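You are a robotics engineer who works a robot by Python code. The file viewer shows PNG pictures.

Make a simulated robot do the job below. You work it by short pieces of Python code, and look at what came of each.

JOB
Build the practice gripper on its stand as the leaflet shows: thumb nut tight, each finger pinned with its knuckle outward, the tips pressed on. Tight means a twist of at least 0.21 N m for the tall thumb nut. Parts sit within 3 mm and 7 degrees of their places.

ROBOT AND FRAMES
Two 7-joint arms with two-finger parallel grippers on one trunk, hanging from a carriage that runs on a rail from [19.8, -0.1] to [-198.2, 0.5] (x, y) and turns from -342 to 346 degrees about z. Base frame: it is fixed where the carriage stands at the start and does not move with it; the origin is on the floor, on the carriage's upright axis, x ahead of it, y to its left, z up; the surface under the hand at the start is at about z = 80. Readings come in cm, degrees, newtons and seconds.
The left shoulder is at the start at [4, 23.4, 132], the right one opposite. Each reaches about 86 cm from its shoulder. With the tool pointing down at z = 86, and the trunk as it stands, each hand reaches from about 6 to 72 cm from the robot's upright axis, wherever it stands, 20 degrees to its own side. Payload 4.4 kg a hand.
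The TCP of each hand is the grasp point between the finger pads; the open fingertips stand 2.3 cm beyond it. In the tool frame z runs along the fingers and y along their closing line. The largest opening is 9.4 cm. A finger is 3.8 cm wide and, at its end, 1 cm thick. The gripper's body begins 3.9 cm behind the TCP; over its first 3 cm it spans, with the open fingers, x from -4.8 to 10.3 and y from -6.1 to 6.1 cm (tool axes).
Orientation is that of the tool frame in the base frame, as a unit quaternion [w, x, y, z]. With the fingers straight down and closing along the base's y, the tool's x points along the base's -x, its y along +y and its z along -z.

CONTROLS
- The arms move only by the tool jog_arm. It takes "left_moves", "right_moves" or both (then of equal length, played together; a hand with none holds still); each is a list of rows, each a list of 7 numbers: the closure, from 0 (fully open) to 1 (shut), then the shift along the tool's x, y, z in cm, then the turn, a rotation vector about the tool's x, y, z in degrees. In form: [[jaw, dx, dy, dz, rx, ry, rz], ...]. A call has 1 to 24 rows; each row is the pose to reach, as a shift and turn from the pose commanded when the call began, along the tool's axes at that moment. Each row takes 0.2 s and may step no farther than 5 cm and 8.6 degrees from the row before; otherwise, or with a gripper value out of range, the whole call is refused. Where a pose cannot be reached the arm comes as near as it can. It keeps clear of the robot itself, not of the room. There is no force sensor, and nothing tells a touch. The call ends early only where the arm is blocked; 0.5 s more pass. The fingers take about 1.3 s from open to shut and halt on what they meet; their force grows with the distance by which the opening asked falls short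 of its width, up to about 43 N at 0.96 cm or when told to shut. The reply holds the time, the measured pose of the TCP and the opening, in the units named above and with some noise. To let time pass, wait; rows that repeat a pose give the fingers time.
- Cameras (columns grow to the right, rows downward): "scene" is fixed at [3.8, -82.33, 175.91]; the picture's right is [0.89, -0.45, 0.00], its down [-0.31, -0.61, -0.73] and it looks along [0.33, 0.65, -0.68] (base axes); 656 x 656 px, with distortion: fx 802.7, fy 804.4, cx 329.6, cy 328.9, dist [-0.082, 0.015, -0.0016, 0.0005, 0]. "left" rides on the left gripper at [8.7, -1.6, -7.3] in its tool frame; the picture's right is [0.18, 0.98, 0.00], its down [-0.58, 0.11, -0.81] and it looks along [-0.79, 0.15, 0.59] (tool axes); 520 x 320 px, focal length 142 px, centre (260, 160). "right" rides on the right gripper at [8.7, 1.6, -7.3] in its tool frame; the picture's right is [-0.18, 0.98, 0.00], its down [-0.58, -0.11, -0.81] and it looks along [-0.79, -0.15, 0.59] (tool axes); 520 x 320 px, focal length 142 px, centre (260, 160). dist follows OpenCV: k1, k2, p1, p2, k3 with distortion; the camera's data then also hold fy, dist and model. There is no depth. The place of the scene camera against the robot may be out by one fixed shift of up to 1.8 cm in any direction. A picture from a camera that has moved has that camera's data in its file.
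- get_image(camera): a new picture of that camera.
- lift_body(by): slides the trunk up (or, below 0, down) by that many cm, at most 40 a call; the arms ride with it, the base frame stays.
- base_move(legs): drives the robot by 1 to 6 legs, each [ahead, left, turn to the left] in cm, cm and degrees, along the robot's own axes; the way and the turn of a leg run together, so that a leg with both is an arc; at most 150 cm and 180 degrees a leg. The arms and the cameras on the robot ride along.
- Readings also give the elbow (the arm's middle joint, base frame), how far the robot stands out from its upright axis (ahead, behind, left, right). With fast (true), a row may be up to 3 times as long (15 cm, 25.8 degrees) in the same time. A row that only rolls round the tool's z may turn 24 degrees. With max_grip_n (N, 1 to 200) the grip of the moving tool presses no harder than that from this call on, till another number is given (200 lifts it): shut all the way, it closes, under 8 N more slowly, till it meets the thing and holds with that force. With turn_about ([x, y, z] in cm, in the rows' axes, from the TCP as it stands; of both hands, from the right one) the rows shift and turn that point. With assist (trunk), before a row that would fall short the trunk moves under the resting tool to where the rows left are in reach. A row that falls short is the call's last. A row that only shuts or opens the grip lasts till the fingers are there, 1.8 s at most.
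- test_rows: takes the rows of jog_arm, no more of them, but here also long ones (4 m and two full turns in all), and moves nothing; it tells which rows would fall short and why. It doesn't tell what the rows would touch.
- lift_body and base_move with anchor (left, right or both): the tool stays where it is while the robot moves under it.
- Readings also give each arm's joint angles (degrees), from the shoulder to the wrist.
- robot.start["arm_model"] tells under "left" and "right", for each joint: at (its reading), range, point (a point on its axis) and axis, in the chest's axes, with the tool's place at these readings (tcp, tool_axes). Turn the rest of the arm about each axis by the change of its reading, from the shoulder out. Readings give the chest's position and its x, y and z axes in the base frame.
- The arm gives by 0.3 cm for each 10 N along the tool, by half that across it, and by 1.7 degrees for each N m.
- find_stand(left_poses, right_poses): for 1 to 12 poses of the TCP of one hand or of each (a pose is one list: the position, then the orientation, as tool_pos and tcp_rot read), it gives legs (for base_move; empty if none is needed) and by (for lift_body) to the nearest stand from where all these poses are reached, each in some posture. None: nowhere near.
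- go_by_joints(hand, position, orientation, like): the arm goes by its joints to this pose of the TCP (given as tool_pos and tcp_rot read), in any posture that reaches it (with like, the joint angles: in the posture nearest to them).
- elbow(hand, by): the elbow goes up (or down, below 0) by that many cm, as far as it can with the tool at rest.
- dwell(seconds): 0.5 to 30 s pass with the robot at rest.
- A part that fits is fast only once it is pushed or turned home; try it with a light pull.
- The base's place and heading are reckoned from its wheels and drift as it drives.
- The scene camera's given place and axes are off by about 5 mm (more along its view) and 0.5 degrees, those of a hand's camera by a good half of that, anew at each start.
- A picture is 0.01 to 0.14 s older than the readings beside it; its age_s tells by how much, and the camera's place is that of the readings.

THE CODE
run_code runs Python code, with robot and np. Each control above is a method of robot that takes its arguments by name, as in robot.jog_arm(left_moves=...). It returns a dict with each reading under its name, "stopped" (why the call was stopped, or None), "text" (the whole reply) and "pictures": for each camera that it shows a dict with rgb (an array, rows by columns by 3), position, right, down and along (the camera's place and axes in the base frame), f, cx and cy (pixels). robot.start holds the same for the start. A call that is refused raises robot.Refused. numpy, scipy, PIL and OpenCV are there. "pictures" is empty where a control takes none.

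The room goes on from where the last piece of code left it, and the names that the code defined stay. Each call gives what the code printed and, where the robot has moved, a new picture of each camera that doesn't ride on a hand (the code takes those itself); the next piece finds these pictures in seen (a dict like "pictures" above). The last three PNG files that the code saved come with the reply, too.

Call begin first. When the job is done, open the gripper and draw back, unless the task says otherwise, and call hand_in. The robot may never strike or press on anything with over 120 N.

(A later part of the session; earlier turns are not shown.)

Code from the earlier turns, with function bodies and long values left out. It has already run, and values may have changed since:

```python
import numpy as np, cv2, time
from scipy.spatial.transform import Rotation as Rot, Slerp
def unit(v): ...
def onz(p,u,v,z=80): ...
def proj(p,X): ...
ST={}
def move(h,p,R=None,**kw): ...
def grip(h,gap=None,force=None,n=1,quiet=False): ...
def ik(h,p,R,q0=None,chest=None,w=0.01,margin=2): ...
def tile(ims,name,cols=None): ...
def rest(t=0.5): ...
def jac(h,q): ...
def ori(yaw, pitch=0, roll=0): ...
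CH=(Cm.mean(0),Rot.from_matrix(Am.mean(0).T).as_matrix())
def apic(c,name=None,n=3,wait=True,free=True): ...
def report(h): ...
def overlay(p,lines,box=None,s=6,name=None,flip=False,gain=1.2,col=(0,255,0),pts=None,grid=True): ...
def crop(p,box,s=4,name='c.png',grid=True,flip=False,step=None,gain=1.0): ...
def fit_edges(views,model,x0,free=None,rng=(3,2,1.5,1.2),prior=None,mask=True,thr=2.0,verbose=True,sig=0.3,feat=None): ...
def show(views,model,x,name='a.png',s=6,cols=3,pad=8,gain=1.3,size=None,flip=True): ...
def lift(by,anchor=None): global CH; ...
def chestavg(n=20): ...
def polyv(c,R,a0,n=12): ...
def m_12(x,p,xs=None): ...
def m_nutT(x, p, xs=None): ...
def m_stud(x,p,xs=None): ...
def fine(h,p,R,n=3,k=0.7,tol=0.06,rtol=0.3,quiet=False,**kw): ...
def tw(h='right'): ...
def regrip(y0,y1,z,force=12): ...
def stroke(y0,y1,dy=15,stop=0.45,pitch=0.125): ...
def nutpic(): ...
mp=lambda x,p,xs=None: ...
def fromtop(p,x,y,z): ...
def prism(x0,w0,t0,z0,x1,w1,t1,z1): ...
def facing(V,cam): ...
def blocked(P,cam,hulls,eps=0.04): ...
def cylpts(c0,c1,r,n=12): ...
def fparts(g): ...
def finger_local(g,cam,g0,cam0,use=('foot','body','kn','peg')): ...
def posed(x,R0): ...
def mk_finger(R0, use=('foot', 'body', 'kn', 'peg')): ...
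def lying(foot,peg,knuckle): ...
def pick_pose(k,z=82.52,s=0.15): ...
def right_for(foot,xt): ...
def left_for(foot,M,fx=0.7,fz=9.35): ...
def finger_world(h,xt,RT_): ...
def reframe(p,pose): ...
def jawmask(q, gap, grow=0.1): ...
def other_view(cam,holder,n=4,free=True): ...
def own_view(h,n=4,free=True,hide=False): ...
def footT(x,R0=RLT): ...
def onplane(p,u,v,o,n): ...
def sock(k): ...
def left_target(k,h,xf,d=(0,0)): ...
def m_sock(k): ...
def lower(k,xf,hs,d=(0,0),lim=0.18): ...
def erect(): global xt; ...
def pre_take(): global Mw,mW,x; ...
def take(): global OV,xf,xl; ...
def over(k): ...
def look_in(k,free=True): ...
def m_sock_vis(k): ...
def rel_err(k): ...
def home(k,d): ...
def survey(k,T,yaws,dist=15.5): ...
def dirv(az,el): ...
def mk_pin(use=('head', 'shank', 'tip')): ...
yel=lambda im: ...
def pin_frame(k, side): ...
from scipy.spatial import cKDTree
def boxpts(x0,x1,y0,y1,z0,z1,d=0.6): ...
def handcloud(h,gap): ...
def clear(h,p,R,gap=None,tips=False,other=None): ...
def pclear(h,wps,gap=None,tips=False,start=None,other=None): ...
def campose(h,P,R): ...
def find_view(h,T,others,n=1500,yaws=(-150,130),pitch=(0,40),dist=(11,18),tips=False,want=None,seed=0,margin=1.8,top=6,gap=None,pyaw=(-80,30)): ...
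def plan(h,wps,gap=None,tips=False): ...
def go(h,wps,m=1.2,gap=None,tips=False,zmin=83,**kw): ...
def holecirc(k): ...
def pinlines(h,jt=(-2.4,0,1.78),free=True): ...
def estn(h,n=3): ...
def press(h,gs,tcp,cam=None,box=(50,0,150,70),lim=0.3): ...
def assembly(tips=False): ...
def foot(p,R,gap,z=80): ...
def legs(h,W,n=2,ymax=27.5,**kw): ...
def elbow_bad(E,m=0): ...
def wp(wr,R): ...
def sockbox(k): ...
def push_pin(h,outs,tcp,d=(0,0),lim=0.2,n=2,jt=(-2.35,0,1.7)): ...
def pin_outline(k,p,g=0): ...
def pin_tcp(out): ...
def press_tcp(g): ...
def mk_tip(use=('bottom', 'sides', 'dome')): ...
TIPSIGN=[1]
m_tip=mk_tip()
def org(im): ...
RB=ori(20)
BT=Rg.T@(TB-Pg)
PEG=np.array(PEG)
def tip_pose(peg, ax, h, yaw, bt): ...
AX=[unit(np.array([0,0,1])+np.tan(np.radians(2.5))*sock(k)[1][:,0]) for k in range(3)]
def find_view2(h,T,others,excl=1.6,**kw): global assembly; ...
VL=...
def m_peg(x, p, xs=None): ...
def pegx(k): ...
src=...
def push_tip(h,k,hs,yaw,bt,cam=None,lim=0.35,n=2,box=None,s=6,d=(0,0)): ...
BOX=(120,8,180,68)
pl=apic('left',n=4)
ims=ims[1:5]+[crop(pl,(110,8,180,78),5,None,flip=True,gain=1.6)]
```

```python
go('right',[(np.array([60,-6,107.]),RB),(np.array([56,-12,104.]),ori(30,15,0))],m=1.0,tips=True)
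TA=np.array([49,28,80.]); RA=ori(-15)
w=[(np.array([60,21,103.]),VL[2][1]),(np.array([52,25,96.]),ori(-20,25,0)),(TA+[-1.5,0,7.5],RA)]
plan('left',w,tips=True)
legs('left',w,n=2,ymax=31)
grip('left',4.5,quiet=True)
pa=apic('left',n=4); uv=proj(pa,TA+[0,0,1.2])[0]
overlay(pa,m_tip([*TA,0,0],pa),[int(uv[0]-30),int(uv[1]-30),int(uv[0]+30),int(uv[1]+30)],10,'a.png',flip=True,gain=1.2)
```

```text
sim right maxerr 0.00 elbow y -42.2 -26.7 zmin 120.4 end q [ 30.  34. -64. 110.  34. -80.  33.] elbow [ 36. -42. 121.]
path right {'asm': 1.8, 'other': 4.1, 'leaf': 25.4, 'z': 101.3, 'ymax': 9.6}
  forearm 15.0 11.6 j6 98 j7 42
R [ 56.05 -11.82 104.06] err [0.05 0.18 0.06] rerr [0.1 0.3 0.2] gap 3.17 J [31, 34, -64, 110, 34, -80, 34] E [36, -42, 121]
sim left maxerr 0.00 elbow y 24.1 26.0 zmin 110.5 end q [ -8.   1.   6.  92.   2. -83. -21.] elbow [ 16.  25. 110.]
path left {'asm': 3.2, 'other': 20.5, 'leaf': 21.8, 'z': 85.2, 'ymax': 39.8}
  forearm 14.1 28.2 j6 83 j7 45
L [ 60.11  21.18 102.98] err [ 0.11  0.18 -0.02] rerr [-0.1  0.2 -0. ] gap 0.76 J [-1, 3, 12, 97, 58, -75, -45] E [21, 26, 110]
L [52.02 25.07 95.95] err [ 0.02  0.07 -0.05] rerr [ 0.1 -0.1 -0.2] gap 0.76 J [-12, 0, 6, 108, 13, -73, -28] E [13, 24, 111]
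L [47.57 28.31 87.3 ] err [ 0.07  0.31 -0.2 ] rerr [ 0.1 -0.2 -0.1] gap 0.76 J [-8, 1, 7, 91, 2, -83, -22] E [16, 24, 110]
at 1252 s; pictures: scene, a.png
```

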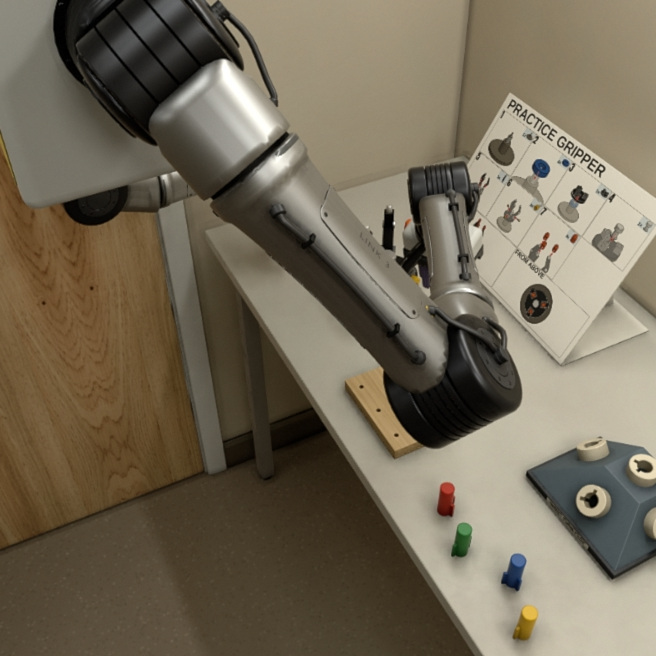

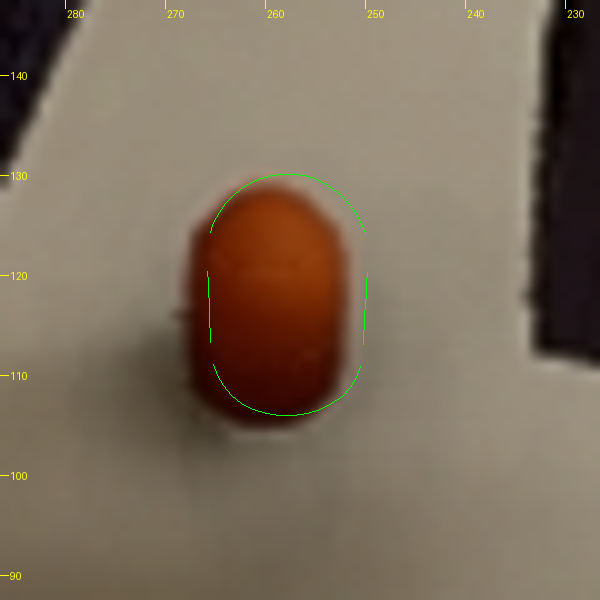

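```python
x=fit_edges([pa],m_tip,[48.9,28.2,80.07,0,0],free=[0,1],rng=(3,2,1.5,1.2)); TA=np.array([x[0],x[1],80.])
grip('left',3.4,quiet=True)
fine('left',TA+[0,0,5.5],RA)
pb=apic('left',n=4); x=fit_edges([pa,pb],m_tip,x,free=[0,1],rng=(1.5,1.2)); TA=np.array([x[0],x[1],80.])
move('left',TA+[0,0,2.85],RA,step=1.0)
grip('left',None,force=30)
Pg,Rg=estn('left'); BL=Rg.T@(TA-Pg); print('bottom in tool',BL); BL[1]=0
move('left',TA+[0,0,8],RA,step=1.5)
po=own_view('left')
TIPSIGN[0]=-1
xo2=fit_edges([po],mk_tip(('bottom','dome')),[*BL,0,0],free=[0,1],rng=(2,1.5,1.2),mask=False)
i1=overlay(po,m_tip([*BL,0,0],po),(235,100,285,165),10,'a.png',flip=True,gain=1.5)
TIPSIGN[0]=1
oth=[tip_pose(PEG[1],AX[1],h,-15,BL) for h in(-1.3,2,0.5)]
T=np.array([PEG[1]+[0,0,0.5],PEG[1]+[0,0,-0.3]])
VR=find_view2('right',T,oth,n=15000,yaws=(20,150),pitch=(10,70),pyaw=(-10,90),dist=(9,18),gap=0.7,top=8,margin=2.0,want=(-0.3,-0.9,0.1),tips=True)
```

```text
fit [48.77 28.27 80.07  0.    0.  ] sd [0.02 0.01] medpx 0.31 n 52
L [48.78 28.17 85.58] err [ 0.   -0.1   0.08] rerr [ 0.1 -0.3 -0.1] gap 3.41 J [-6, 1, 6, 86, 2, -80, -22] E [17, 25, 110]
fit [48.79 28.31 80.07  0.    0.  ] sd [0.02 0.01] medpx 0.49 n 104
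L [48.74 28.21 82.91] err [-0.04 -0.1   0.06] rerr [ 0.1 -0.2 -0.1] gap 3.41 J [-4, 1, 6, 80, 2, -75, -22] E [18, 25, 110]
L [48.81 28.21 82.91] err [ 0.02 -0.09  0.06] rerr [ 0.1 -0.3 -0.1] gap 1.75 J [-4, 1, 6, 79, 2, -75, -22] E [18, 25, 110]
bottom in tool [0.04 0.08 2.91]
L [48.73 28.14 88.09] err [-0.05 -0.17  0.09] rerr [ 0.1 -0.2 -0.1] gap 1.75 J [-7, 1, 6, 91, 2, -84, -21] E [17, 24, 111]
fit [-0.02  0.08  2.91  0.    0.  ] sd [0.02 0.01] medpx 0.52 n 33
28 candidates
0 d 16.1 [47.33  4.01 94.3 ] (40, 67, 108) dir [-0.39 -0.91 -0.11] uv [167.  87.] q [  39.   18. -116.   91.  -50.  -56.    2.] E [ 40. -32. 119.]
1 d 16.2 [46.36  3.34 98.49] (63, 67, 79) dir [-0.27 -0.96 -0.11] uv [193.  74.] q [ 23.  30. -85. 100. -36. -15. -12.] E [ 32. -39. 117.]
2 d 16.3 [46.04  3.77 96.56] (66, 67, 72) dir [-0.29 -0.92 -0.27] uv [168.  90.] q [ 21.  28. -82.  95. -29.  -9. -15.] E [ 31. -38. 116.]
3 d 16.3 [45.36  6.6  94.58] (28, 64, 102) dir [-0.65 -0.75 -0.13] uv [157.  78.] q [  36.   12. -116.   91.  -39.  -70.    5.] E [ 39. -28. 117.]
4 d 16.5 [45.57  6.01 95.41] (23, 63, 108) dir [-0.66 -0.75 -0.02] uv [171.  83.] q [  38.   11. -117.   93.  -35.  -76.    0.] E [ 40. -28. 118.]
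5 d 16.6 [ 60.64  -2.55 100.53] (70, 54, -48) dir [-0.23 -0.97  0.06] uv [372.  37.] q [ 21.  24. -51.  89.  65. -38.   4.] E [ 32. -37. 116.]
6 d 16.8 [46.64  3.21 95.53] (35, 58, 109) dir [-0.44 -0.9   0.03] uv [168.  94.] q [  39.   20. -114.   98.  -34.  -60.  -10.] E [ 40. -33. 119.]
7 d 17.0 [47.61  3.05 96.11] (39, 63, 103) dir [-0.36 -0.93 -0.02] uv [186. 103.] q [  38.   22. -111.   97.  -42.  -53.   -3.] E [ 39. -35. 119.]
at 1263 s; pictures: scene, a.png
```

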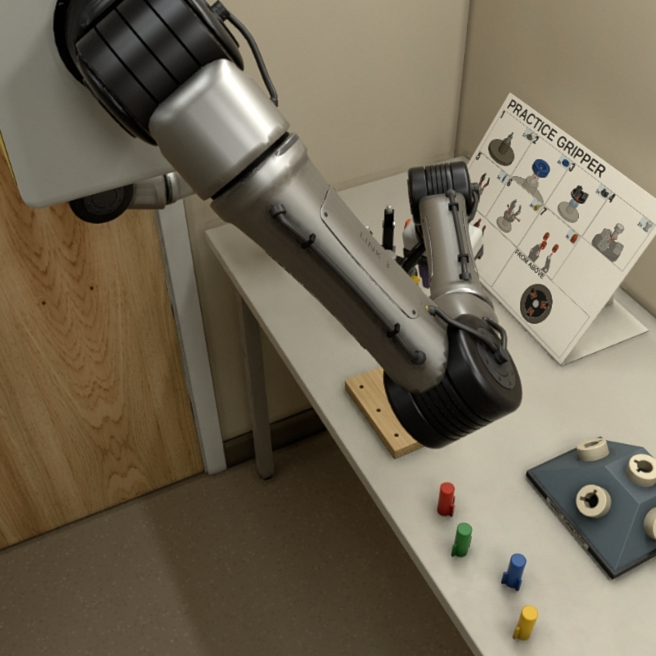

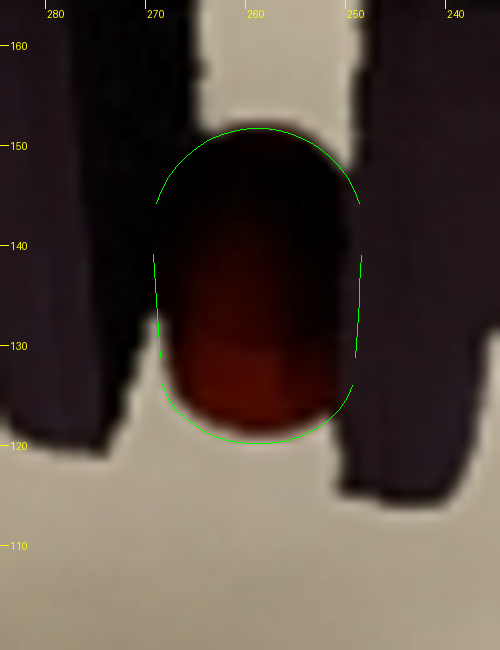

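```python
v=VR[5]
grip('right',0.7,quiet=True)
go('right',[(v[0]+[-1.5,-4.5,1],v[1]),v],m=1.5,tips=True)
pr0=apic('right',n=4)
w=[(np.array([52,24,97.]),RA),(np.array([54,18,104.5]),RA),tip_pose(PEG[1],AX[1],2,-15,BL)]
r=plan('left',w)
uv=proj(pr0,PEG[1])[0]
overlay(pr0,m_peg(pegx(1),pr0),[int(uv[0]-30),int(max(0,uv[1]-30)),int(uv[0]+30),int(uv[1]+30)],10,'a.png',flip=True,gain=1.2)
```

```text
sim right maxerr 0.01 elbow y -42.8 -37.9 zmin 117.2 end q [ 25.  27. -58.  89.  67. -34.   8.] elbow [ 34. -38. 117.]
path right {'asm': 3.0, 'other': 22.5, 'leaf': 21.6, 'z': 96.5, 'ymax': 0.3}
  forearm 14.5 32.8 j6 73 j7 32
R [ 60.55  -2.49 100.47] err [-0.09  0.06 -0.05] rerr [0.1 0.1 0.1] gap 0.75 J [24, 27, -58, 89, 67, -34, 8] E [34, -38, 117]
sim left maxerr 0.00 elbow y 13.3 24.0 zmin 110.4 end q [   2.  -15.  -13.  106.  -15. -109.   -7.] elbow [ 23.  13. 112.]
path left {'asm': 2.7, 'other': 2.8, 'leaf': 25.7, 'z': 87.2, 'ymax': 34.7}
  forearm 13.6 10.9 j6 113 j7 21
at 1266 s; pictures: scene, a.png
```

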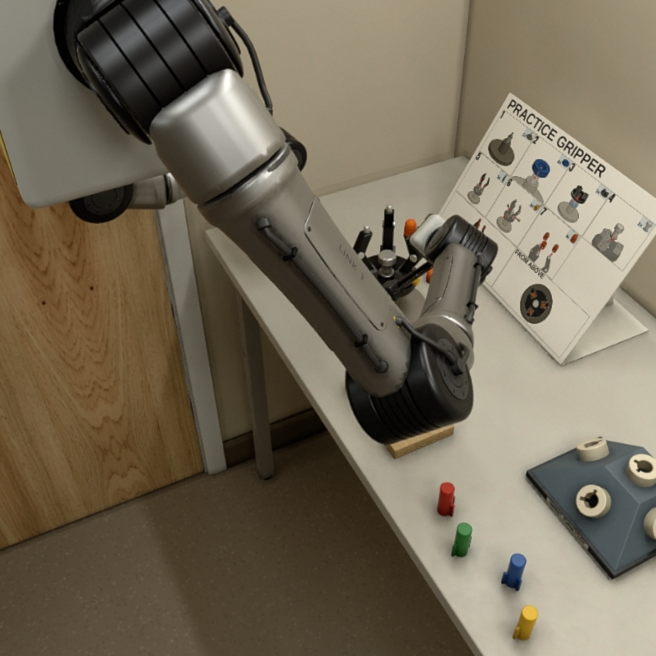

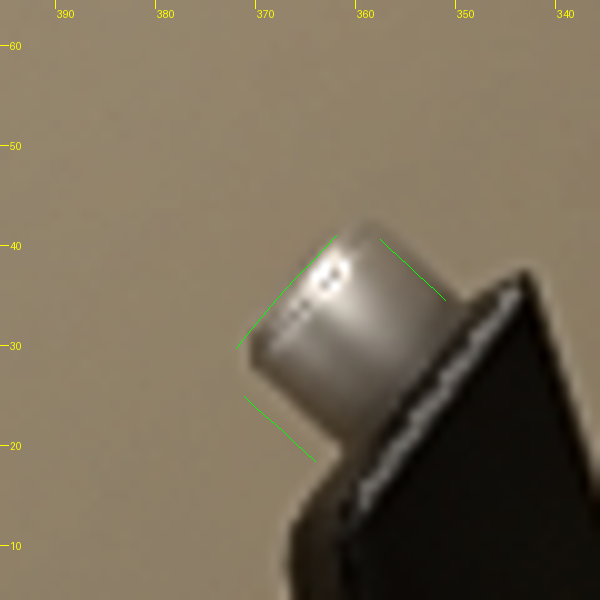

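```python
lift(4)
move('right',*v,step=2)
w=[(np.array([52,24,97.]),RA),(np.array([54,18,104.8]),RA),tip_pose(PEG[1],AX[1],2.5,-15,BL)]
go('left',w,m=1.5)
pr0=apic('right',n=4); pl0=apic('left',n=4)
GP=[0.48,1.1]
x=fit_edges([pr0,pl0],m_peg,pegx(1),free=[0,1,2],rng=(2.5,1.5,1.2,1.0))
ims=[]
for p in(pr0,pl0):
    uv=proj(p,PEG[1])[0]; b=[int(uv[0]-30),int(max(0,uv[1]-30)),int(uv[0]+30),int(uv[1]+35)]
    ims.append(overlay(p,m_peg(x,p),b,10,flip=True,gain=1.3))
tile(ims,'a.png')
```

```text
chest [13.99, -0.04, 151.71] [ 14.04   0.01 151.99]
R [ 60.51  -2.57 100.76] err [-0.13 -0.02  0.23] rerr [0.1 0.  0. ] gap 0.75 J [24, 25, -60, 82, 73, -30, -1] E [34, -37, 120]
sim left maxerr 0.00 elbow y 13.0 23.6 zmin 114.1 end q [   1.  -15.  -11.  102.  -15. -103.   -8.] elbow [ 22.  13. 116.]
path left {'asm': 3.1, 'other': 3.1, 'leaf': 27.4, 'z': 91.0, 'ymax': 34.4}
  forearm 14.1 11.3 j6 107 j7 21
L [ 54.12   7.75 105.4 ] err [-0.16 -0.24  0.05] rerr [-0.2 -0.   0. ] gap 1.75 J [2, -10, -16, 102, -10, -104, -2] E [22, 16, 116]
fit [54.64  7.9  99.94 -2.5   0.1 ] sd [0.01 0.02 0.01] medpx 0.25 n 47
at 1272 s; pictures: scene, a.png
```

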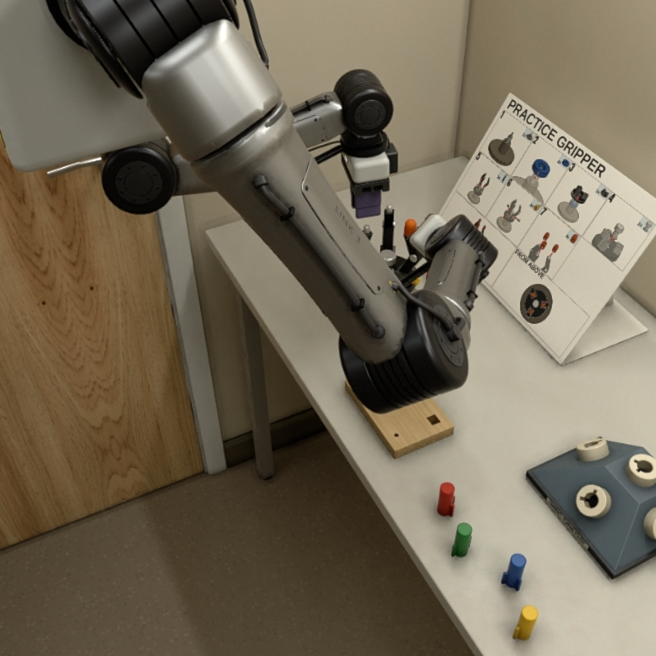

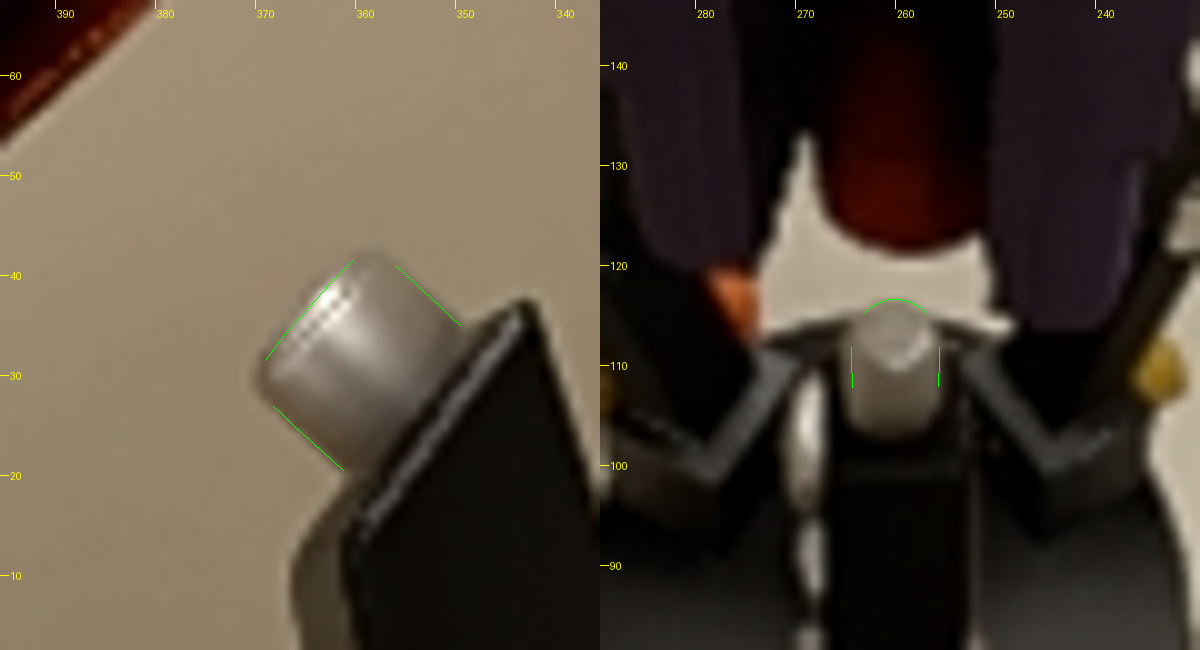

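```python
C=[]
for i in range(8): rest(); C.append(ST['chest position'])
C=np.array(C); print(C.mean(0),C.std(0),CH[0])
CH=(np.array([CH[0][0],CH[0][1],C.mean(0)[2]]),CH[1])
pr0=apic('right',n=4); pl0=apic('left',n=4)
x=fit_edges([pr0,pl0],m_peg,x,free=[0,1,2],rng=(1.5,1.2,1.0))
PEG[1]=x[:3]
AX[1]=unit(np.array([0,0,1])+np.tan(np.radians(1.9))*sock(1)[1][:,0])
fine('left',*tip_pose(PEG[1],AX[1],0.7,-15,BL),step=1.0)
pr=apic('right',n=4); pl=apic('left',n=4)
x=fit_edges([pl,pr],m_peg,pegx(1),free=[0,1,2],rng=(1.5,1.2,1.0))
P,R=estn('left'); B=P+R@BL; a=-R[:,2]
xt0=[*B,np.degrees(np.arctan(a[0]/a[2])),np.degrees(np.arctan(a[1]/a[2]))]
print('tip by pose',np.round(xt0,2))
ims=[]
for p in(pr,pl):
    uv=proj(p,PEG[1])[0]; b=[int(uv[0]-25),int(max(0,uv[1]-25)),int(uv[0]+35),int(uv[1]+45)]
    ims.append(overlay(p,m_peg(x,p)+m_tip(xt0,p),b,10,flip=True,gain=1.3))
tile(ims,'a.png')
```

```text
[ 14.06  -0.01 151.97] [0. 0. 0.] [ 14.04   0.01 151.99]
fit [54.64  7.9  99.94 -2.5   0.1 ] sd [0.01 0.02 0.01] medpx 0.24 n 47
L [ 54.61   7.94 103.5 ] err [ 0.05  0.05 -0.04] rerr [-0.1 -0.1 -0.1] gap 1.75 J [2, -10, -15, 98, -10, -101, -2] E [23, 16, 116]
fit [ 54.64   7.86 100.    -1.9    0.08] sd [0.01 0.02 0.01] medpx 0.24 n 34
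tip by pose [ 54.7    7.94 100.59  -2.06   0.18]
at 1282 s; pictures: scene, a.png
```

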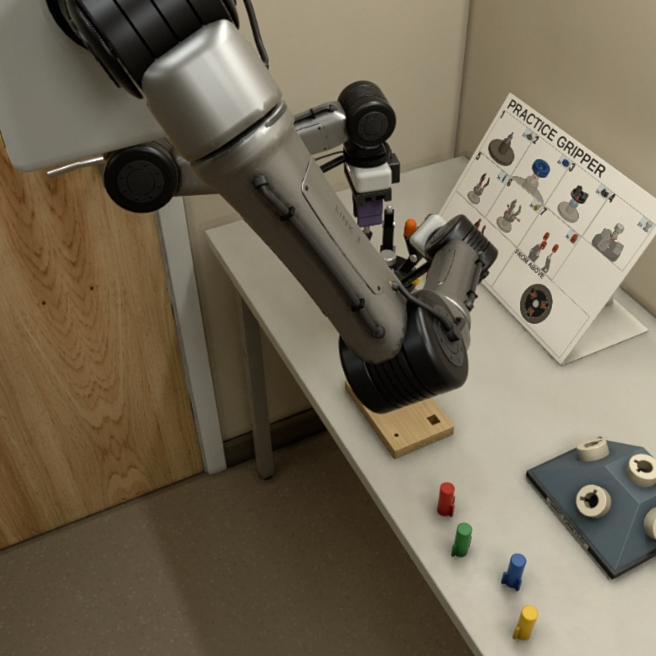

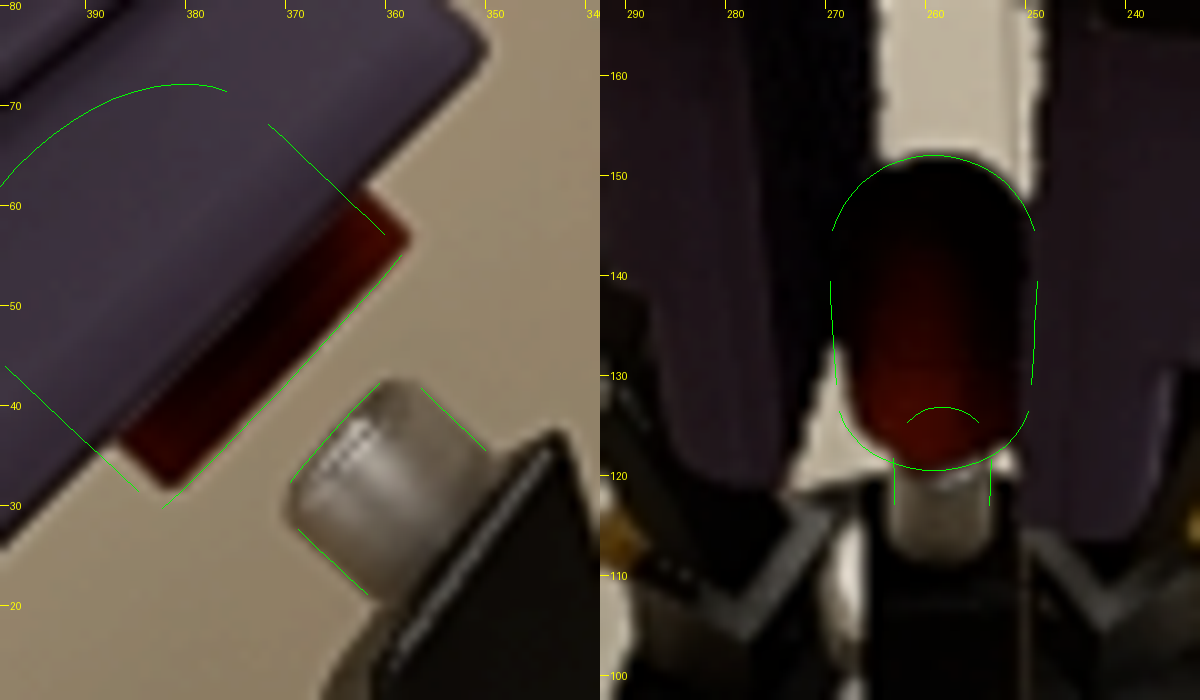

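```python
PEG[1]=[54.64,7.88,99.97]
BOX=(335,8,400,68)
ims=push_tip('left',1,[0.2,-0.05,-0.3,-0.55,-0.8],-15,BL,'right',box=BOX,lim=0.3,d=(-0.12,-0.03))
tile(ims,'a.png',3)
```

```text
h 0.20 err [0.09 0.14 0.03] rerr [-0.1 -0.1 -0. ] rim at 0.23 off [-0.02  0.11] gap 1.75
h -0.05 err [-0.    0.06 -0.05] rerr [-0.1 -0.1 -0. ] rim at -0.10 off [-0.12  0.02] gap 1.75
h -0.30 err [0.02 0.01 0.07] rerr [-0.1 -0.2 -0. ] rim at -0.23 off [-0.09 -0.03] gap 1.75
h -0.55 err [0.04 0.08 0.04] rerr [-0.1 -0.2  0. ] rim at -0.51 off [-0.07  0.04] gap 1.75
h -0.80 err [0.03 0.03 0.15] rerr [-0.1 -0.2 -0. ] rim at -0.65 off [-0.07 -0.01] gap 1.75
at 1290 s; pictures: scene, a.png
```

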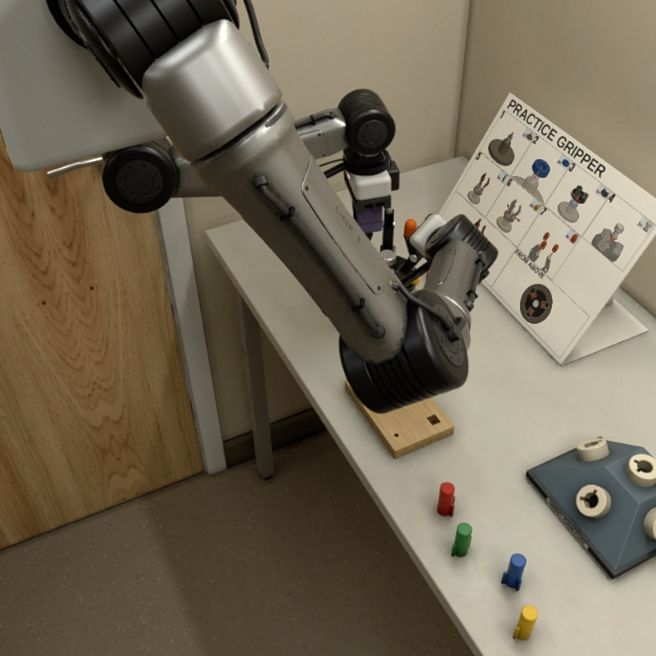

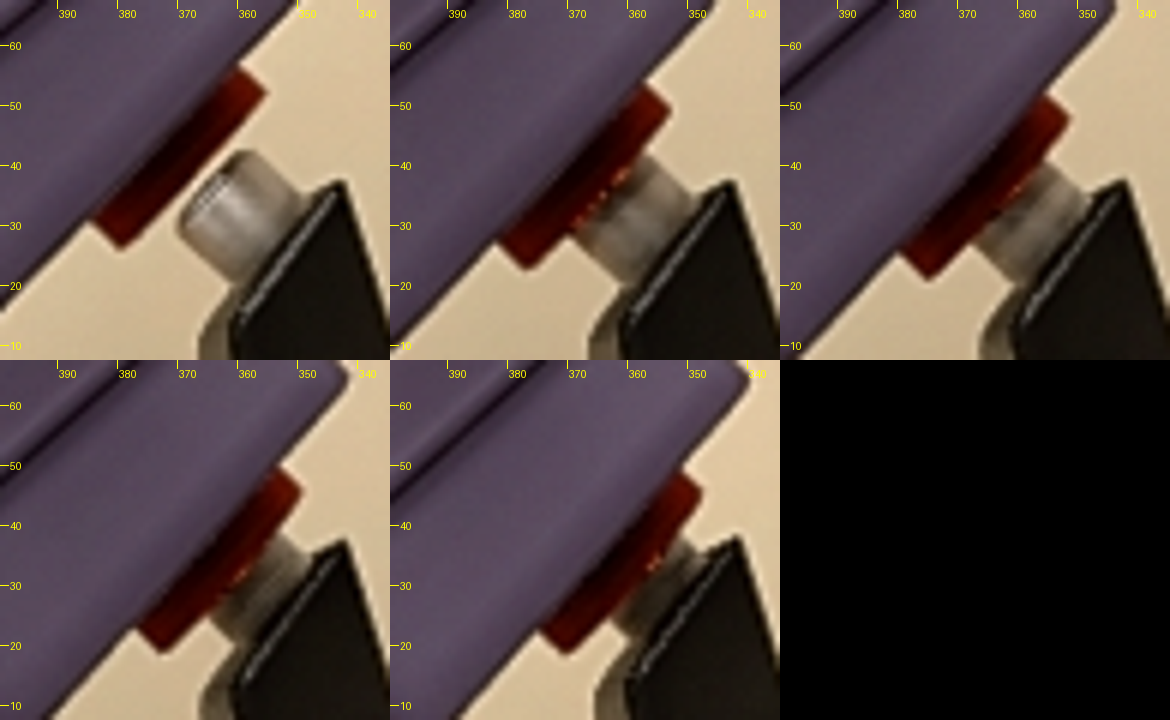

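```python
grip('left',None,force=42)
D=(-0.1,-0.03)
ims=push_tip('left',1,[-1.05,-1.3,-1.5,-1.7,-1.9],-15,BL,'right',box=BOX,lim=0.72,d=D)
ims+=push_tip('left',1,[-1.3,-1.0],-15,BL,'right',box=BOX,lim=0.9,d=D)[1:]
tile(ims,'a.png',3)
```

```text
L [ 54.49   7.88 102.22] err [0.01 0.04 0.14] rerr [-0.2 -0.3 -0. ] gap 1.71 J [2, -10, -15, 96, -10, -98, -1] E [22, 16, 115]
h -1.05 err [0.09 0.03 0.26] rerr [-0.2 -0.3 -0. ] rim at -0.79 off [ 0.01 -0.01] gap 1.7
h -1.30 err [0.06 0.05 0.17] rerr [-0.1 -0.4 -0. ] rim at -1.13 off [-0.01  0.02] gap 1.7
h -1.50 err [0.09 0.06 0.3 ] rerr [-0.2 -0.4 -0. ] rim at -1.20 off [0.02 0.02] gap 1.7
h -1.70 err [0.03 0.03 0.5 ] rerr [-0.1 -0.4  0. ] rim at -1.20 off [-0.03 -0.  ] gap 1.7
h -1.90 err [0.2  0.12 0.68] rerr [-0.1 -0.4  0. ] rim at -1.23 off [0.15 0.08] gap 1.7
h -1.30 err [0.06 0.11 0.11] rerr [ 0.  -0.4  0. ] rim at -1.19 off [-0.02  0.08] gap 1.7
h -1.00 err [ 0.05  0.11 -0.02] rerr [-0.1 -0.3 -0. ] rim at -1.02 off [-0.04  0.07] gap 1.7
at 1301 s; pictures: scene, a.png
```

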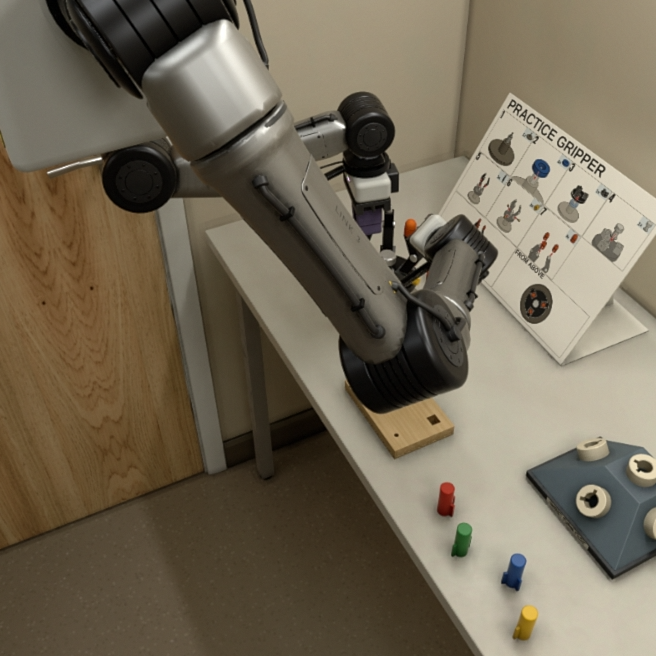

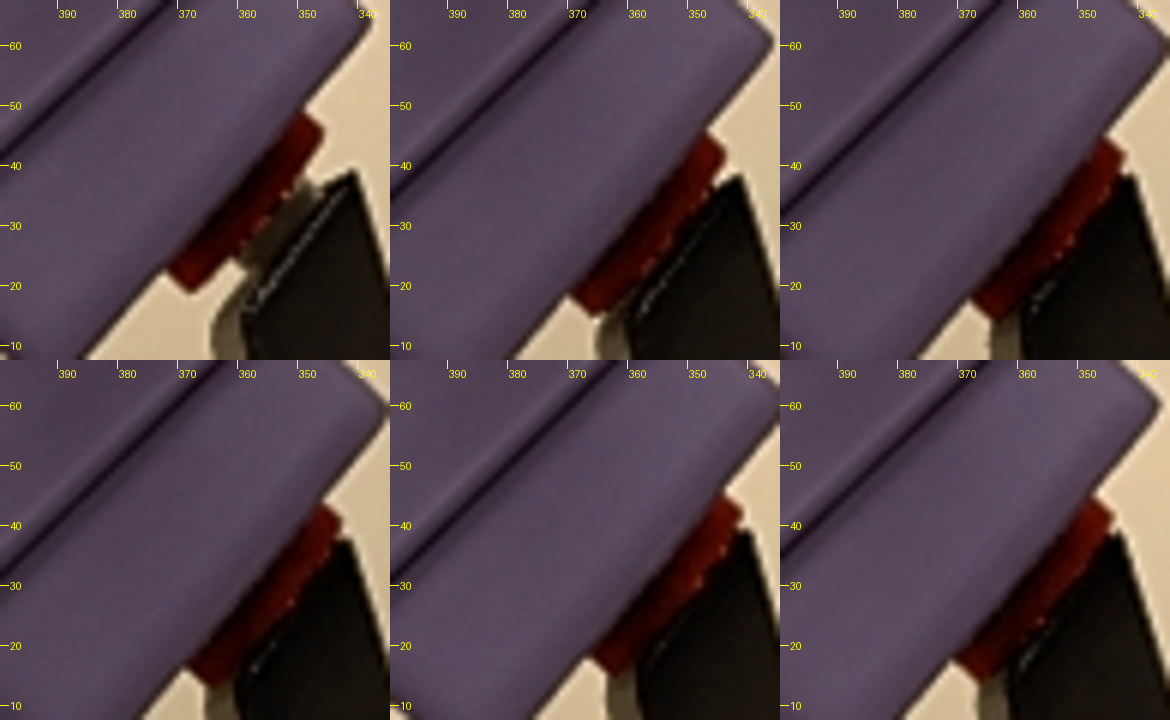

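```python
push_tip('left',1,[-1.4,-1.8,-1.3],-15,BL,None,lim=0.9,d=D)
grip('left',3.2)
move('left',*tip_pose(PEG[1],AX[1],3.3,-15,BL),step=1.0)
pr=apic('right',n=4)
crop(pr,(325,0,405,75),8,'a.png',flip=True,gain=1.5)
go('right',[(np.array([58,-10,103.]),ori(60,40,-35)),(np.array([56,-16,106.]),ori(40,20,0))],tips=True)
TC=np.array([70,13,80.])
for ch in (152,146,141,137):
  for yaw in (-90,-60,-30,60,90):
    R=ori(yaw); p=TC+[0,0,2.85]
    q,e=ik('left',p+[0,0,CH[0][2]-ch],R,margin=3)
    print(ch,yaw,clear('left',p,R,gap=3.4,tips=True) if ch==152 else '',np.round(q),round(e,2))
```

```text
h -1.40 err [0.09 0.08 0.18] rerr [-0.1 -0.3  0. ] rim at -1.22 off [0.01 0.05] gap 1.7
h -1.80 err [0.21 0.08 0.58] rerr [-0.  -0.4  0. ] rim at -1.23 off [0.15 0.05] gap 1.7
h -1.30 err [0.09 0.01 0.14] rerr [-0.  -0.4  0. ] rim at -1.16 off [ 0.01 -0.03] gap 1.7
L [ 54.67   7.83 101.6 ] err [ 0.14 -0.01  0.02] rerr [ 0.2  0.1 -0. ] gap 3.23 J [2, -10, -15, 95, -10, -98, -1] E [23, 16, 115]
L [ 54.38   7.92 106.12] err [-0.1   0.04 -0.06] rerr [ 0.2  0.2 -0. ] gap 3.23 J [3, -11, -16, 102, -10, -106, -2] E [23, 16, 116]
sim right maxerr 0.00 elbow y -46.2 -39.0 zmin 121.4 end q [ 28.  42. -64. 109.  36. -66.  21.] elbow [ 33. -46. 126.]
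path right {'asm': 4.3, 'other': 3.7, 'leaf': 22.5, 'z': 97.5, 'ymax': -1.1}
  forearm 16.8 11.8 j6 66 j7 23
R [ 55.89 -16.11 106.04] err [-0.11 -0.11  0.04] rerr [-0.2  0.3  0. ] gap 0.75 J [27, 41, -63, 110, 36, -67, 20] E [33, -46, 126]
152 -90 {'asm': 0.3, 'other': 22.8, 'leaf': 4.3, 'z': 80.5, 'ymax': 23.8} [ 40.  -5. -40.  10.  28. -42. -74.] 3.89
152 -60 {'asm': 0.8, 'other': 22.8, 'leaf': 3.8, 'z': 80.5, 'ymax': 22.7} [ 40.  -5. -39.  10.  27. -42. -44.] 3.89
152 -30 {'asm': 0.3, 'other': 22.8, 'leaf': 4.1, 'z': 80.5, 'ymax': 20.7} [ 39.  -6. -20.  10.  10. -43. -17.] 3.89
152 60 {'asm': 0.2, 'other': 21.8, 'leaf': 3.8, 'z': 80.5, 'ymax': 20.2} [ 39.  -7. -11.  10.   2. -43.  72.] 3.89
152 90 {'asm': 0.3, 'other': 22.8, 'leaf': 4.3, 'z': 80.5, 'ymax': 18.6} [ 39.  -8.  -6.  10.  -3. -43. 101.] 3.89
146 -90  [ 43.  -7. -14.  10.   5. -53. -78.] 0.38
146 -60  [ 43.  -8. -12.  10.   4. -53. -48.] 0.38
146 -30  [ 43.  -8. -11.  10.   2. -53. -18.] 0.38
146 60  [ 43.  -8.  -4.  10.  -4. -53.  71.] 0.37
146 90  [ 43.  -8.  -3.  10.  -5. -53. 101.] 0.38
141 -90  [ 32.  -2. -21.  43.   9. -74. -74.] 0.0
141 -60  [ 32.  -4. -15.  43.   5. -74. -46.] 0.0
141 -30  [ 31.  -6. -10.  43.   0. -74. -18.] 0.0
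141 60  [ 31. -12.   5.  43. -13. -74.  65.] 0.0
141 90  [ 31. -13.  10.  43. -17. -73.  93.] 0.0
137 -90  [ 30.  -0. -22.  55.  11. -83. -72.] 0.0
137 -60  [ 29.  -3. -16.  55.   6. -83. -45.] 0.0
137 -30  [ 29.  -5. -10.  55.   0. -84. -18.] 0.0
137 60  [ 28. -14.   7.  55. -15. -82.  62.] 0.0
137 90  [ 29. -16.  12.  55. -20. -82.  90.] 0.0
at 1311 s; pictures: scene, a.png
```

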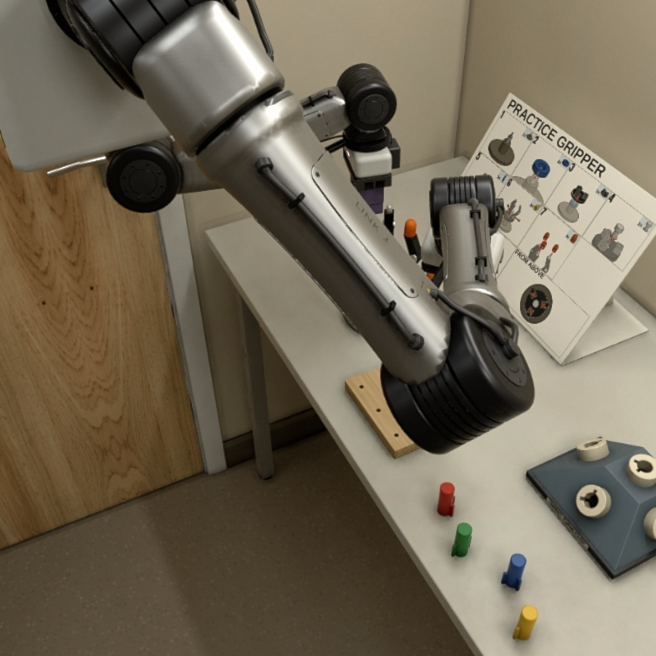

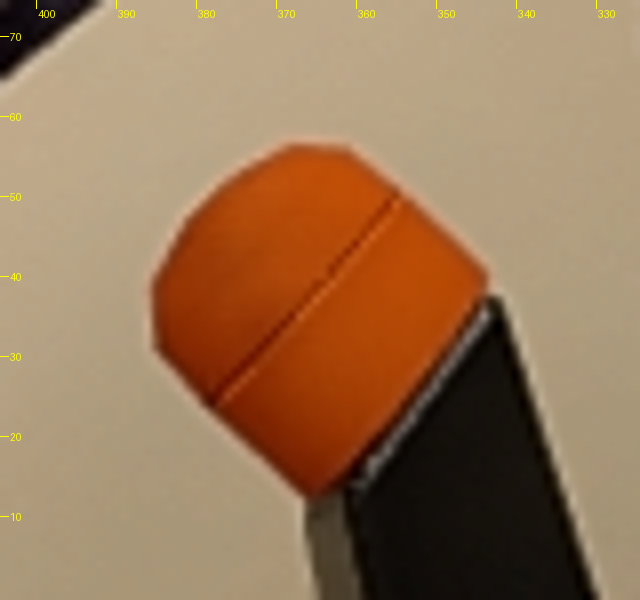

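```python
def tc_pose(py,pi,ro,T=TC,zc=0.35):
    R=ori(py,pi,ro); s=np.sin(np.radians(pi)); c=np.cos(np.radians(pi))
    z=80+zc+2.3*c+1.9*s
    # the tip's axis passes 1.1 cm ahead of the pad's lowest corner
    d=dirv(py,0); corner=2.3*s-1.9*c
    return np.r_[(T-d*(corner+1.3))[:2],z],R
Aall=assembly(True); Aall=Aall[Aall[:,2]<101.7]; tr=cKDTree(Aall)
for py in (-100,-85,-70,-55):
  for pi in (15,22,30):
    for ro in (0,180):
        p,R=tc_pose(py,pi,ro)
        q,e=ik('left',p+[0,0,CH[0][2]-141],R,margin=3); pts=jac('left',q)[3]
        F=np.linspace(pts[3],pts[5],30)-[0,0,CH[0][2]-141]
        c=clear('left',p,R,gap=3.2,tips=True)
        print(py,pi,ro,p,c['asm'],c['leaf'],c['z'],'fore %.1f'%(tr.query(F)[0].min()-5.5),np.round(q).astype(int).tolist(),round(e,2),(pts[3]-[0,0,CH[0][2]-141]).round(0))
```

```text
-100 15 0 [70.01 13.06 83.06] 0.4 3.7 80.3 fore 0.7 [33, -1, -13, 41, 22, -74, -95] 0.0 [ 41.  22. 111.]
-100 15 180 [70.01 13.06 83.06] 0.4 3.7 80.3 fore -0.7 [33, -11, 16, 41, -4, -76, 74] 0.0 [ 41.  17. 112.]
-100 22 0 [70.07 13.39 83.19] 1.1 3.3 80.3 fore 2.3 [34, -1, -8, 38, 26, -74, -101] 0.0 [ 41.  22. 111.]
-100 22 180 [70.07 13.39 83.19] 1.1 3.3 80.3 fore 1.0 [34, -10, 19, 38, 2, -77, 69] 0.0 [ 42.  18. 112.]
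-100 30 0 [70.14 13.79 83.29] 1.5 2.8 80.3 fore 4.0 [36, -1, -1, 32, 30, -75, -108] 0.0 [ 43.  23. 112.]
-100 30 180 [70.14 13.79 83.29] 1.5 2.8 80.3 fore 3.1 [37, -7, 22, 32, 10, -77, 65] 0.0 [ 43.  20. 113.]
-85 15 0 [69.99 13.06 83.06] 0.6 4.4 80.3 fore 0.5 [30, -1, -12, 46, 21, -72, -80] 0.0 [ 39.  22. 110.]
-85 15 180 [69.99 13.06 83.06] 0.6 4.4 80.3 fore -1.2 [31, -13, 20, 46, -7, -74, 86] 0.0 [ 39.  16. 111.]
-85 22 0 [69.97 13.4  83.19] 0.9 4.4 80.3 fore 2.2 [29, -1, -8, 46, 26, -72, -85] 0.0 [ 39.  23. 110.]
-85 22 180 [69.97 13.4  83.19] 0.9 4.4 80.3 fore 0.4 [31, -13, 24, 46, -1, -75, 81] 0.0 [ 39.  16. 111.]
-85 30 0 [69.93 13.8  83.29] 1.2 4.2 80.3 fore 4.1 [29, -1, -2, 44, 32, -72, -93] 0.0 [ 39.  23. 110.]
-85 30 180 [69.93 13.8  83.29] 1.2 4.2 80.3 fore 2.4 [31, -11, 27, 44, 6, -76, 75] 0.0 [ 40.  18. 111.]
-70 15 0 [69.98 13.06 83.06] 1.2 4.3 80.3 fore 0.2 [27, -1, -12, 50, 18, -70, -64] 0.0 [ 38.  22. 109.]
-70 15 180 [69.98 13.06 83.06] 1.2 4.3 80.3 fore -1.8 [29, -16, 24, 50, -10, -71, 98] 0.0 [ 38.  14. 110.]
-70 22 0 [69.86 13.38 83.19] 1.2 4.6 80.3 fore 1.8 [25, -1, -9, 52, 24, -68, -69] 0.0 [ 37.  23. 108.]
-70 22 180 [69.86 13.38 83.19] 1.2 4.6 80.3 fore -0.2 [28, -16, 28, 52, -4, -71, 92] 0.0 [ 38.  14. 110.]
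-70 30 0 [69.72 13.76 83.29] 1.1 4.8 80.3 fore 3.2 [24, 0, -4, 53, 31, -67, -76] 0.0 [ 36.  23. 108.]
-70 30 180 [69.72 13.76 83.29] 1.1 4.8 80.3 fore 1.7 [28, -16, 32, 53, 3, -72, 85] 0.0 [ 37.  15. 110.]
-55 15 0 [69.97 13.05 83.06] 0.4 4.1 80.3 fore -0.5 [25, -2, -11, 53, 15, -68, -48] 0.0 [ 37.  22. 108.]
-55 15 180 [69.97 13.05 83.06] 0.4 4.1 80.3 fore -2.5 [28, -19, 27, 53, -14, -68, 111] 0.0 [ 37.  13. 110.]
-55 22 0 [69.77 13.33 83.19] 0.3 4.5 80.3 fore 0.9 [22, -1, -9, 57, 20, -65, -53] 0.0 [ 35.  22. 108.]
-55 22 180 [69.77 13.33 83.19] 0.3 4.5 80.3 fore -1.0 [26, -20, 32, 57, -8, -67, 103] 0.0 [ 36.  12. 110.]
-55 30 0 [69.54 13.66 83.29] 0.4 4.8 80.3 fore 1.9 [20, 0, -6, 59, 28, -61, -59] 0.0 [ 34.  23. 107.]
-55 30 180 [69.54 13.66 83.29] 0.4 4.8 80.3 fore 0.8 [25, -20, 36, 59, 0, -67, 96] 0.0 [ 36.  12. 110.]
at 1311 s; pictures: none, as the robot has not moved
```

```python
RC=ori(-88,30,0)
w=[(np.array([56,18,106.5]),ori(-30,10,0)),(np.array([66,23,104.]),ori(-70,25,0))]
plan('left',w,tips=True)
legs('left',w,n=2,ymax=31)
lift(-11); rest(1); print(ST['chest position']); report('left')
pC,_=tc_pose(-88,30,0)
w=[(pC+[0,5,7],RC)]
go('left',w,tips=True)
grip('left',4.0,quiet=True)
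pa=apic('left',n=4); uv=proj(pa,TC+[0,0,1.2])[0]; print(uv)
overlay(pa,m_tip([*TC,0,0],pa),[int(uv[0]-30),int(uv[1]-30),int(uv[0]+30),int(uv[1]+30)],10,'a.png',flip=True,gain=1.2)
```

```text
sim left maxerr 0.00 elbow y 17.8 31.8 zmin 114.6 end q [ 16.  13.  -7.  83.  37. -86. -64.] elbow [ 31.  32. 118.]
path left {'asm': 2.0, 'other': 12.0, 'leaf': 19.7, 'z': 101.1, 'ymax': 36.4}
  forearm 14.7 16.5 j6 105 j7 64
L [ 55.96  18.   106.39] err [-0.04 -0.   -0.11] rerr [0.1 0.1 0.2] gap 3.23 J [2, 2, -9, 108, 6, -100, -20] E [22, 24, 115]
L [ 65.91  23.23 104.05] err [-0.09  0.23  0.05] rerr [ 0.3 -0.3 -0. ] gap 3.23 J [16, 14, -8, 83, 38, -86, -64] E [31, 32, 118]
chest [14.12, -0.05, 141.03] [ 14.04   0.01 140.97]
[14.1, -0.05, 141.03]
L [65.95 23.22 93.  ] err [-0.05  0.22 -0.  ] rerr [ 0.2 -0.2  0.1] gap 3.23 J [16, 14, -8, 83, 38, -86, -64] E [31, 32, 107]
sim left maxerr 0.00 elbow y 29.6 31.3 zmin 107.4 end q [ 27.  11. -13.  61.  45. -83. -85.] elbow [ 38.  30. 109.]
path left {'asm': 3.9, 'other': 27.7, 'leaf': 7.9, 'z': 87.3, 'ymax': 36.0}
  forearm 10.1 32.3 j6 85 j7 85
L [69.92 19.04 90.31] err [-0.05  0.24  0.02] rerr [ 0.2 -0.3  0.3] gap 3.23 J [27, 11, -13, 62, 45, -82, -84] E [37, 30, 110]
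[256.35  90.63]
at 1320 s; pictures: scene, a.png
```

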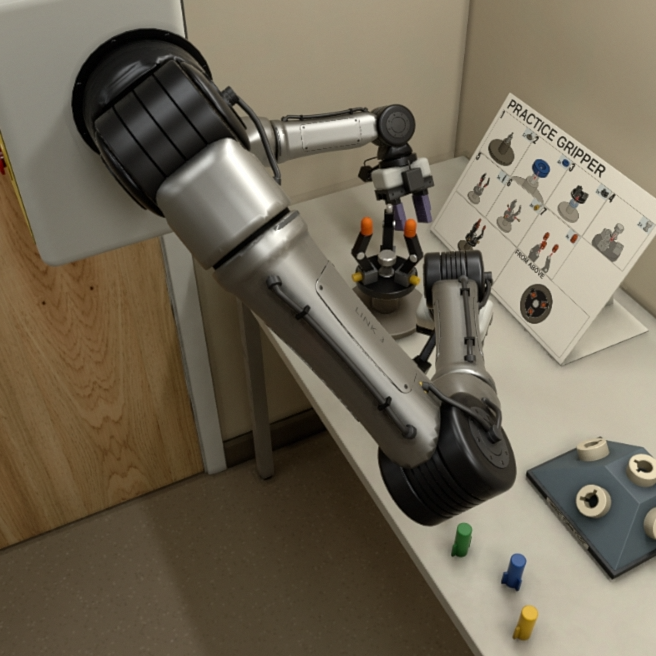

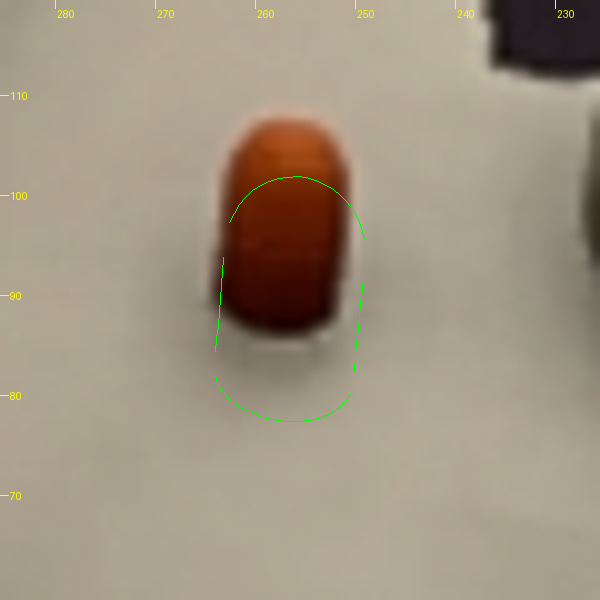

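```python
c=onz(pa,257.2,86,80.05); print(c)
c=np.array(c).ravel(); dirn=unit((c-pa['position'])*[1,1,0]); c=c+0.92*dirn
x=fit_edges([pa],m_tip,[c[0],c[1],80.07,0,0],free=[0,1],rng=(3,2,1.5,1.2))
TC=np.array([x[0],x[1],80.])
for py in (-100,-90,-80,-70):
  for pi in (25,30,35):
        p,R=tc_pose(py,pi,0,T=TC)
        q,e=ik('left',p,R,margin=3); pts=jac('left',q)[3]
        F=np.linspace(pts[3],pts[5],30)
        c=clear('left',p,R,gap=3.2,tips=True)
        print(py,pi,p,c['asm'],c['leaf'],c['z'],'fore %.1f'%(tr.query(F)[0].min()-5.5),np.round(q).astype(int).tolist(),round(e,2),pts[3].round(0),'cam low %.1f'%(boxpts(4.8,10.8,-3.8,0.6,-10,-5)@R.T+p)[:,2].min())
show([pa],m_tip,x,'a.png',s=10)
```

```text
[70.15 12.28 80.05]
fit [70.42 11.38 80.07  0.    0.  ] sd [0.02 0.03] medpx 0.55 n 52
-100 25 [70.52 11.92 83.24] 0.9 2.8 80.4 fore 2.3 [37, 1, -20, 32, 41, -70, -99] 0.0 [ 43.  23. 113.] cam low 83.2
-100 30 [70.56 12.18 83.29] 1.3 2.5 80.3 fore 3.4 [39, 1, -17, 28, 44, -70, -105] 0.0 [ 44.  23. 114.] cam low 82.2
-100 35 [70.61 12.43 83.32] 1.9 2.1 80.4 fore 4.4 [42, 0, -13, 19, 48, -69, -112] 0.0 [ 45.  23. 115.] cam low 81.2
-90 25 [70.42 11.93 83.24] 0.8 3.6 80.4 fore 2.2 [33, 2, -19, 40, 39, -69, -88] 0.0 [ 41.  24. 111.] cam low 83.2
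-90 30 [70.42 12.19 83.29] 1.0 3.4 80.3 fore 3.4 [33, 2, -16, 38, 43, -69, -93] 0.0 [ 41.  24. 111.] cam low 82.2
-90 35 [70.42 12.45 83.32] 1.4 3.1 80.4 fore 4.4 [34, 2, -13, 35, 47, -69, -99] 0.0 [ 42.  24. 112.] cam low 81.2
-80 25 [70.33 11.92 83.24] 1.1 4.2 80.4 fore 2.0 [30, 2, -17, 45, 36, -67, -78] 0.0 [ 39.  24. 110.] cam low 83.2
-80 30 [70.28 12.18 83.29] 1.0 4.2 80.3 fore 3.1 [29, 2, -14, 45, 41, -66, -83] 0.0 [ 39.  24. 110.] cam low 82.2
-80 35 [70.24 12.43 83.32] 1.1 4.2 80.4 fore 3.8 [29, 3, -12, 44, 45, -66, -87] 0.0 [ 39.  24. 110.] cam low 81.2
-70 25 [70.24 11.9  83.24] 1.0 4.4 80.4 fore 1.4 [27, 1, -15, 50, 32, -64, -68] 0.0 [ 38.  24. 109.] cam low 83.2
-70 30 [70.15 12.14 83.29] 1.0 4.4 80.3 fore 2.2 [26, 2, -12, 51, 37, -63, -72] 0.0 [ 37.  24. 109.] cam low 82.2
-70 35 [70.06 12.38 83.32] 1.1 4.4 80.4 fore 2.9 [25, 2, -10, 50, 42, -62, -77] 0.0 [ 37.  24. 108.] cam low 81.2
at 1320 s; pictures: a.png
```

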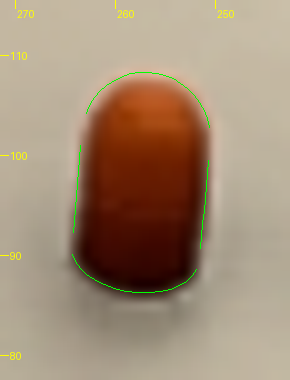

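```python
pr=apic('right',n=4); print(proj(pr,TC+[0,0,1.2]))
RC=ori(-90,30,0); pC,_=tc_pose(-90,30,0,T=TC)
go('left',[(pC+[0.8,1.5,6],ori(-90,20,0))],tips=True,m=1.2)
pb=apic('left',n=4)
go('left',[(pC+[0.3,2.0,3.4],RC)],tips=True,m=1.2)
pc=apic('left',n=4)
x=fit_edges([pa,pb,pc],m_tip,x,free=[0,1,2],rng=(2,1.5,1.2))
ims=show([pa,pb,pc],m_tip,x,None,s=10)
uv=proj(pr,TC+[0,0,1.2])[0]
ims.append(overlay(pr,m_tip(x,pr),[int(uv[0]-15),int(uv[1]-18),int(uv[0]+15),int(uv[1]+18)],10,flip=True))
tile(ims,'a.png')
```

```text
[[313.25 133.39]]
sim left maxerr 0.00 elbow y 26.1 28.0 zmin 109.8 end q [ 31.   6. -21.  57.  35. -80. -79.] elbow [ 40.  26. 110.]
path left {'asm': 2.0, 'other': 23.2, 'leaf': 6.5, 'z': 86.5, 'ymax': 31.5}
  forearm 4.3 26.5 j6 81 j7 82
L [71.29 13.8  89.52] err [0.06 0.11 0.23] rerr [ 0.2 -0.4 -0. ] gap 4.02 J [31, 6, -21, 57, 35, -80, -79] E [40, 26, 110]
sim left maxerr 0.00 elbow y 26.2 26.2 zmin 110.4 end q [ 31.   6. -16.  49.  44. -75. -89.] elbow [ 40.  26. 110.]
path left {'asm': 2.1, 'other': 24.0, 'leaf': 5.1, 'z': 83.8, 'ymax': 29.5}
  forearm 4.8 27.3 j6 78 j7 89
L [70.64 14.33 86.75] err [-0.08  0.14  0.05] rerr [ 0.2 -0.3  0.1] gap 4.02 J [30, 6, -16, 50, 44, -75, -88] E [40, 26, 110]
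fit [70.37 11.13 79.84  0.    0.  ] sd [0.01 0.03 0.02] medpx 0.32 n 156
at 1323 s; pictures: scene, a.png
```

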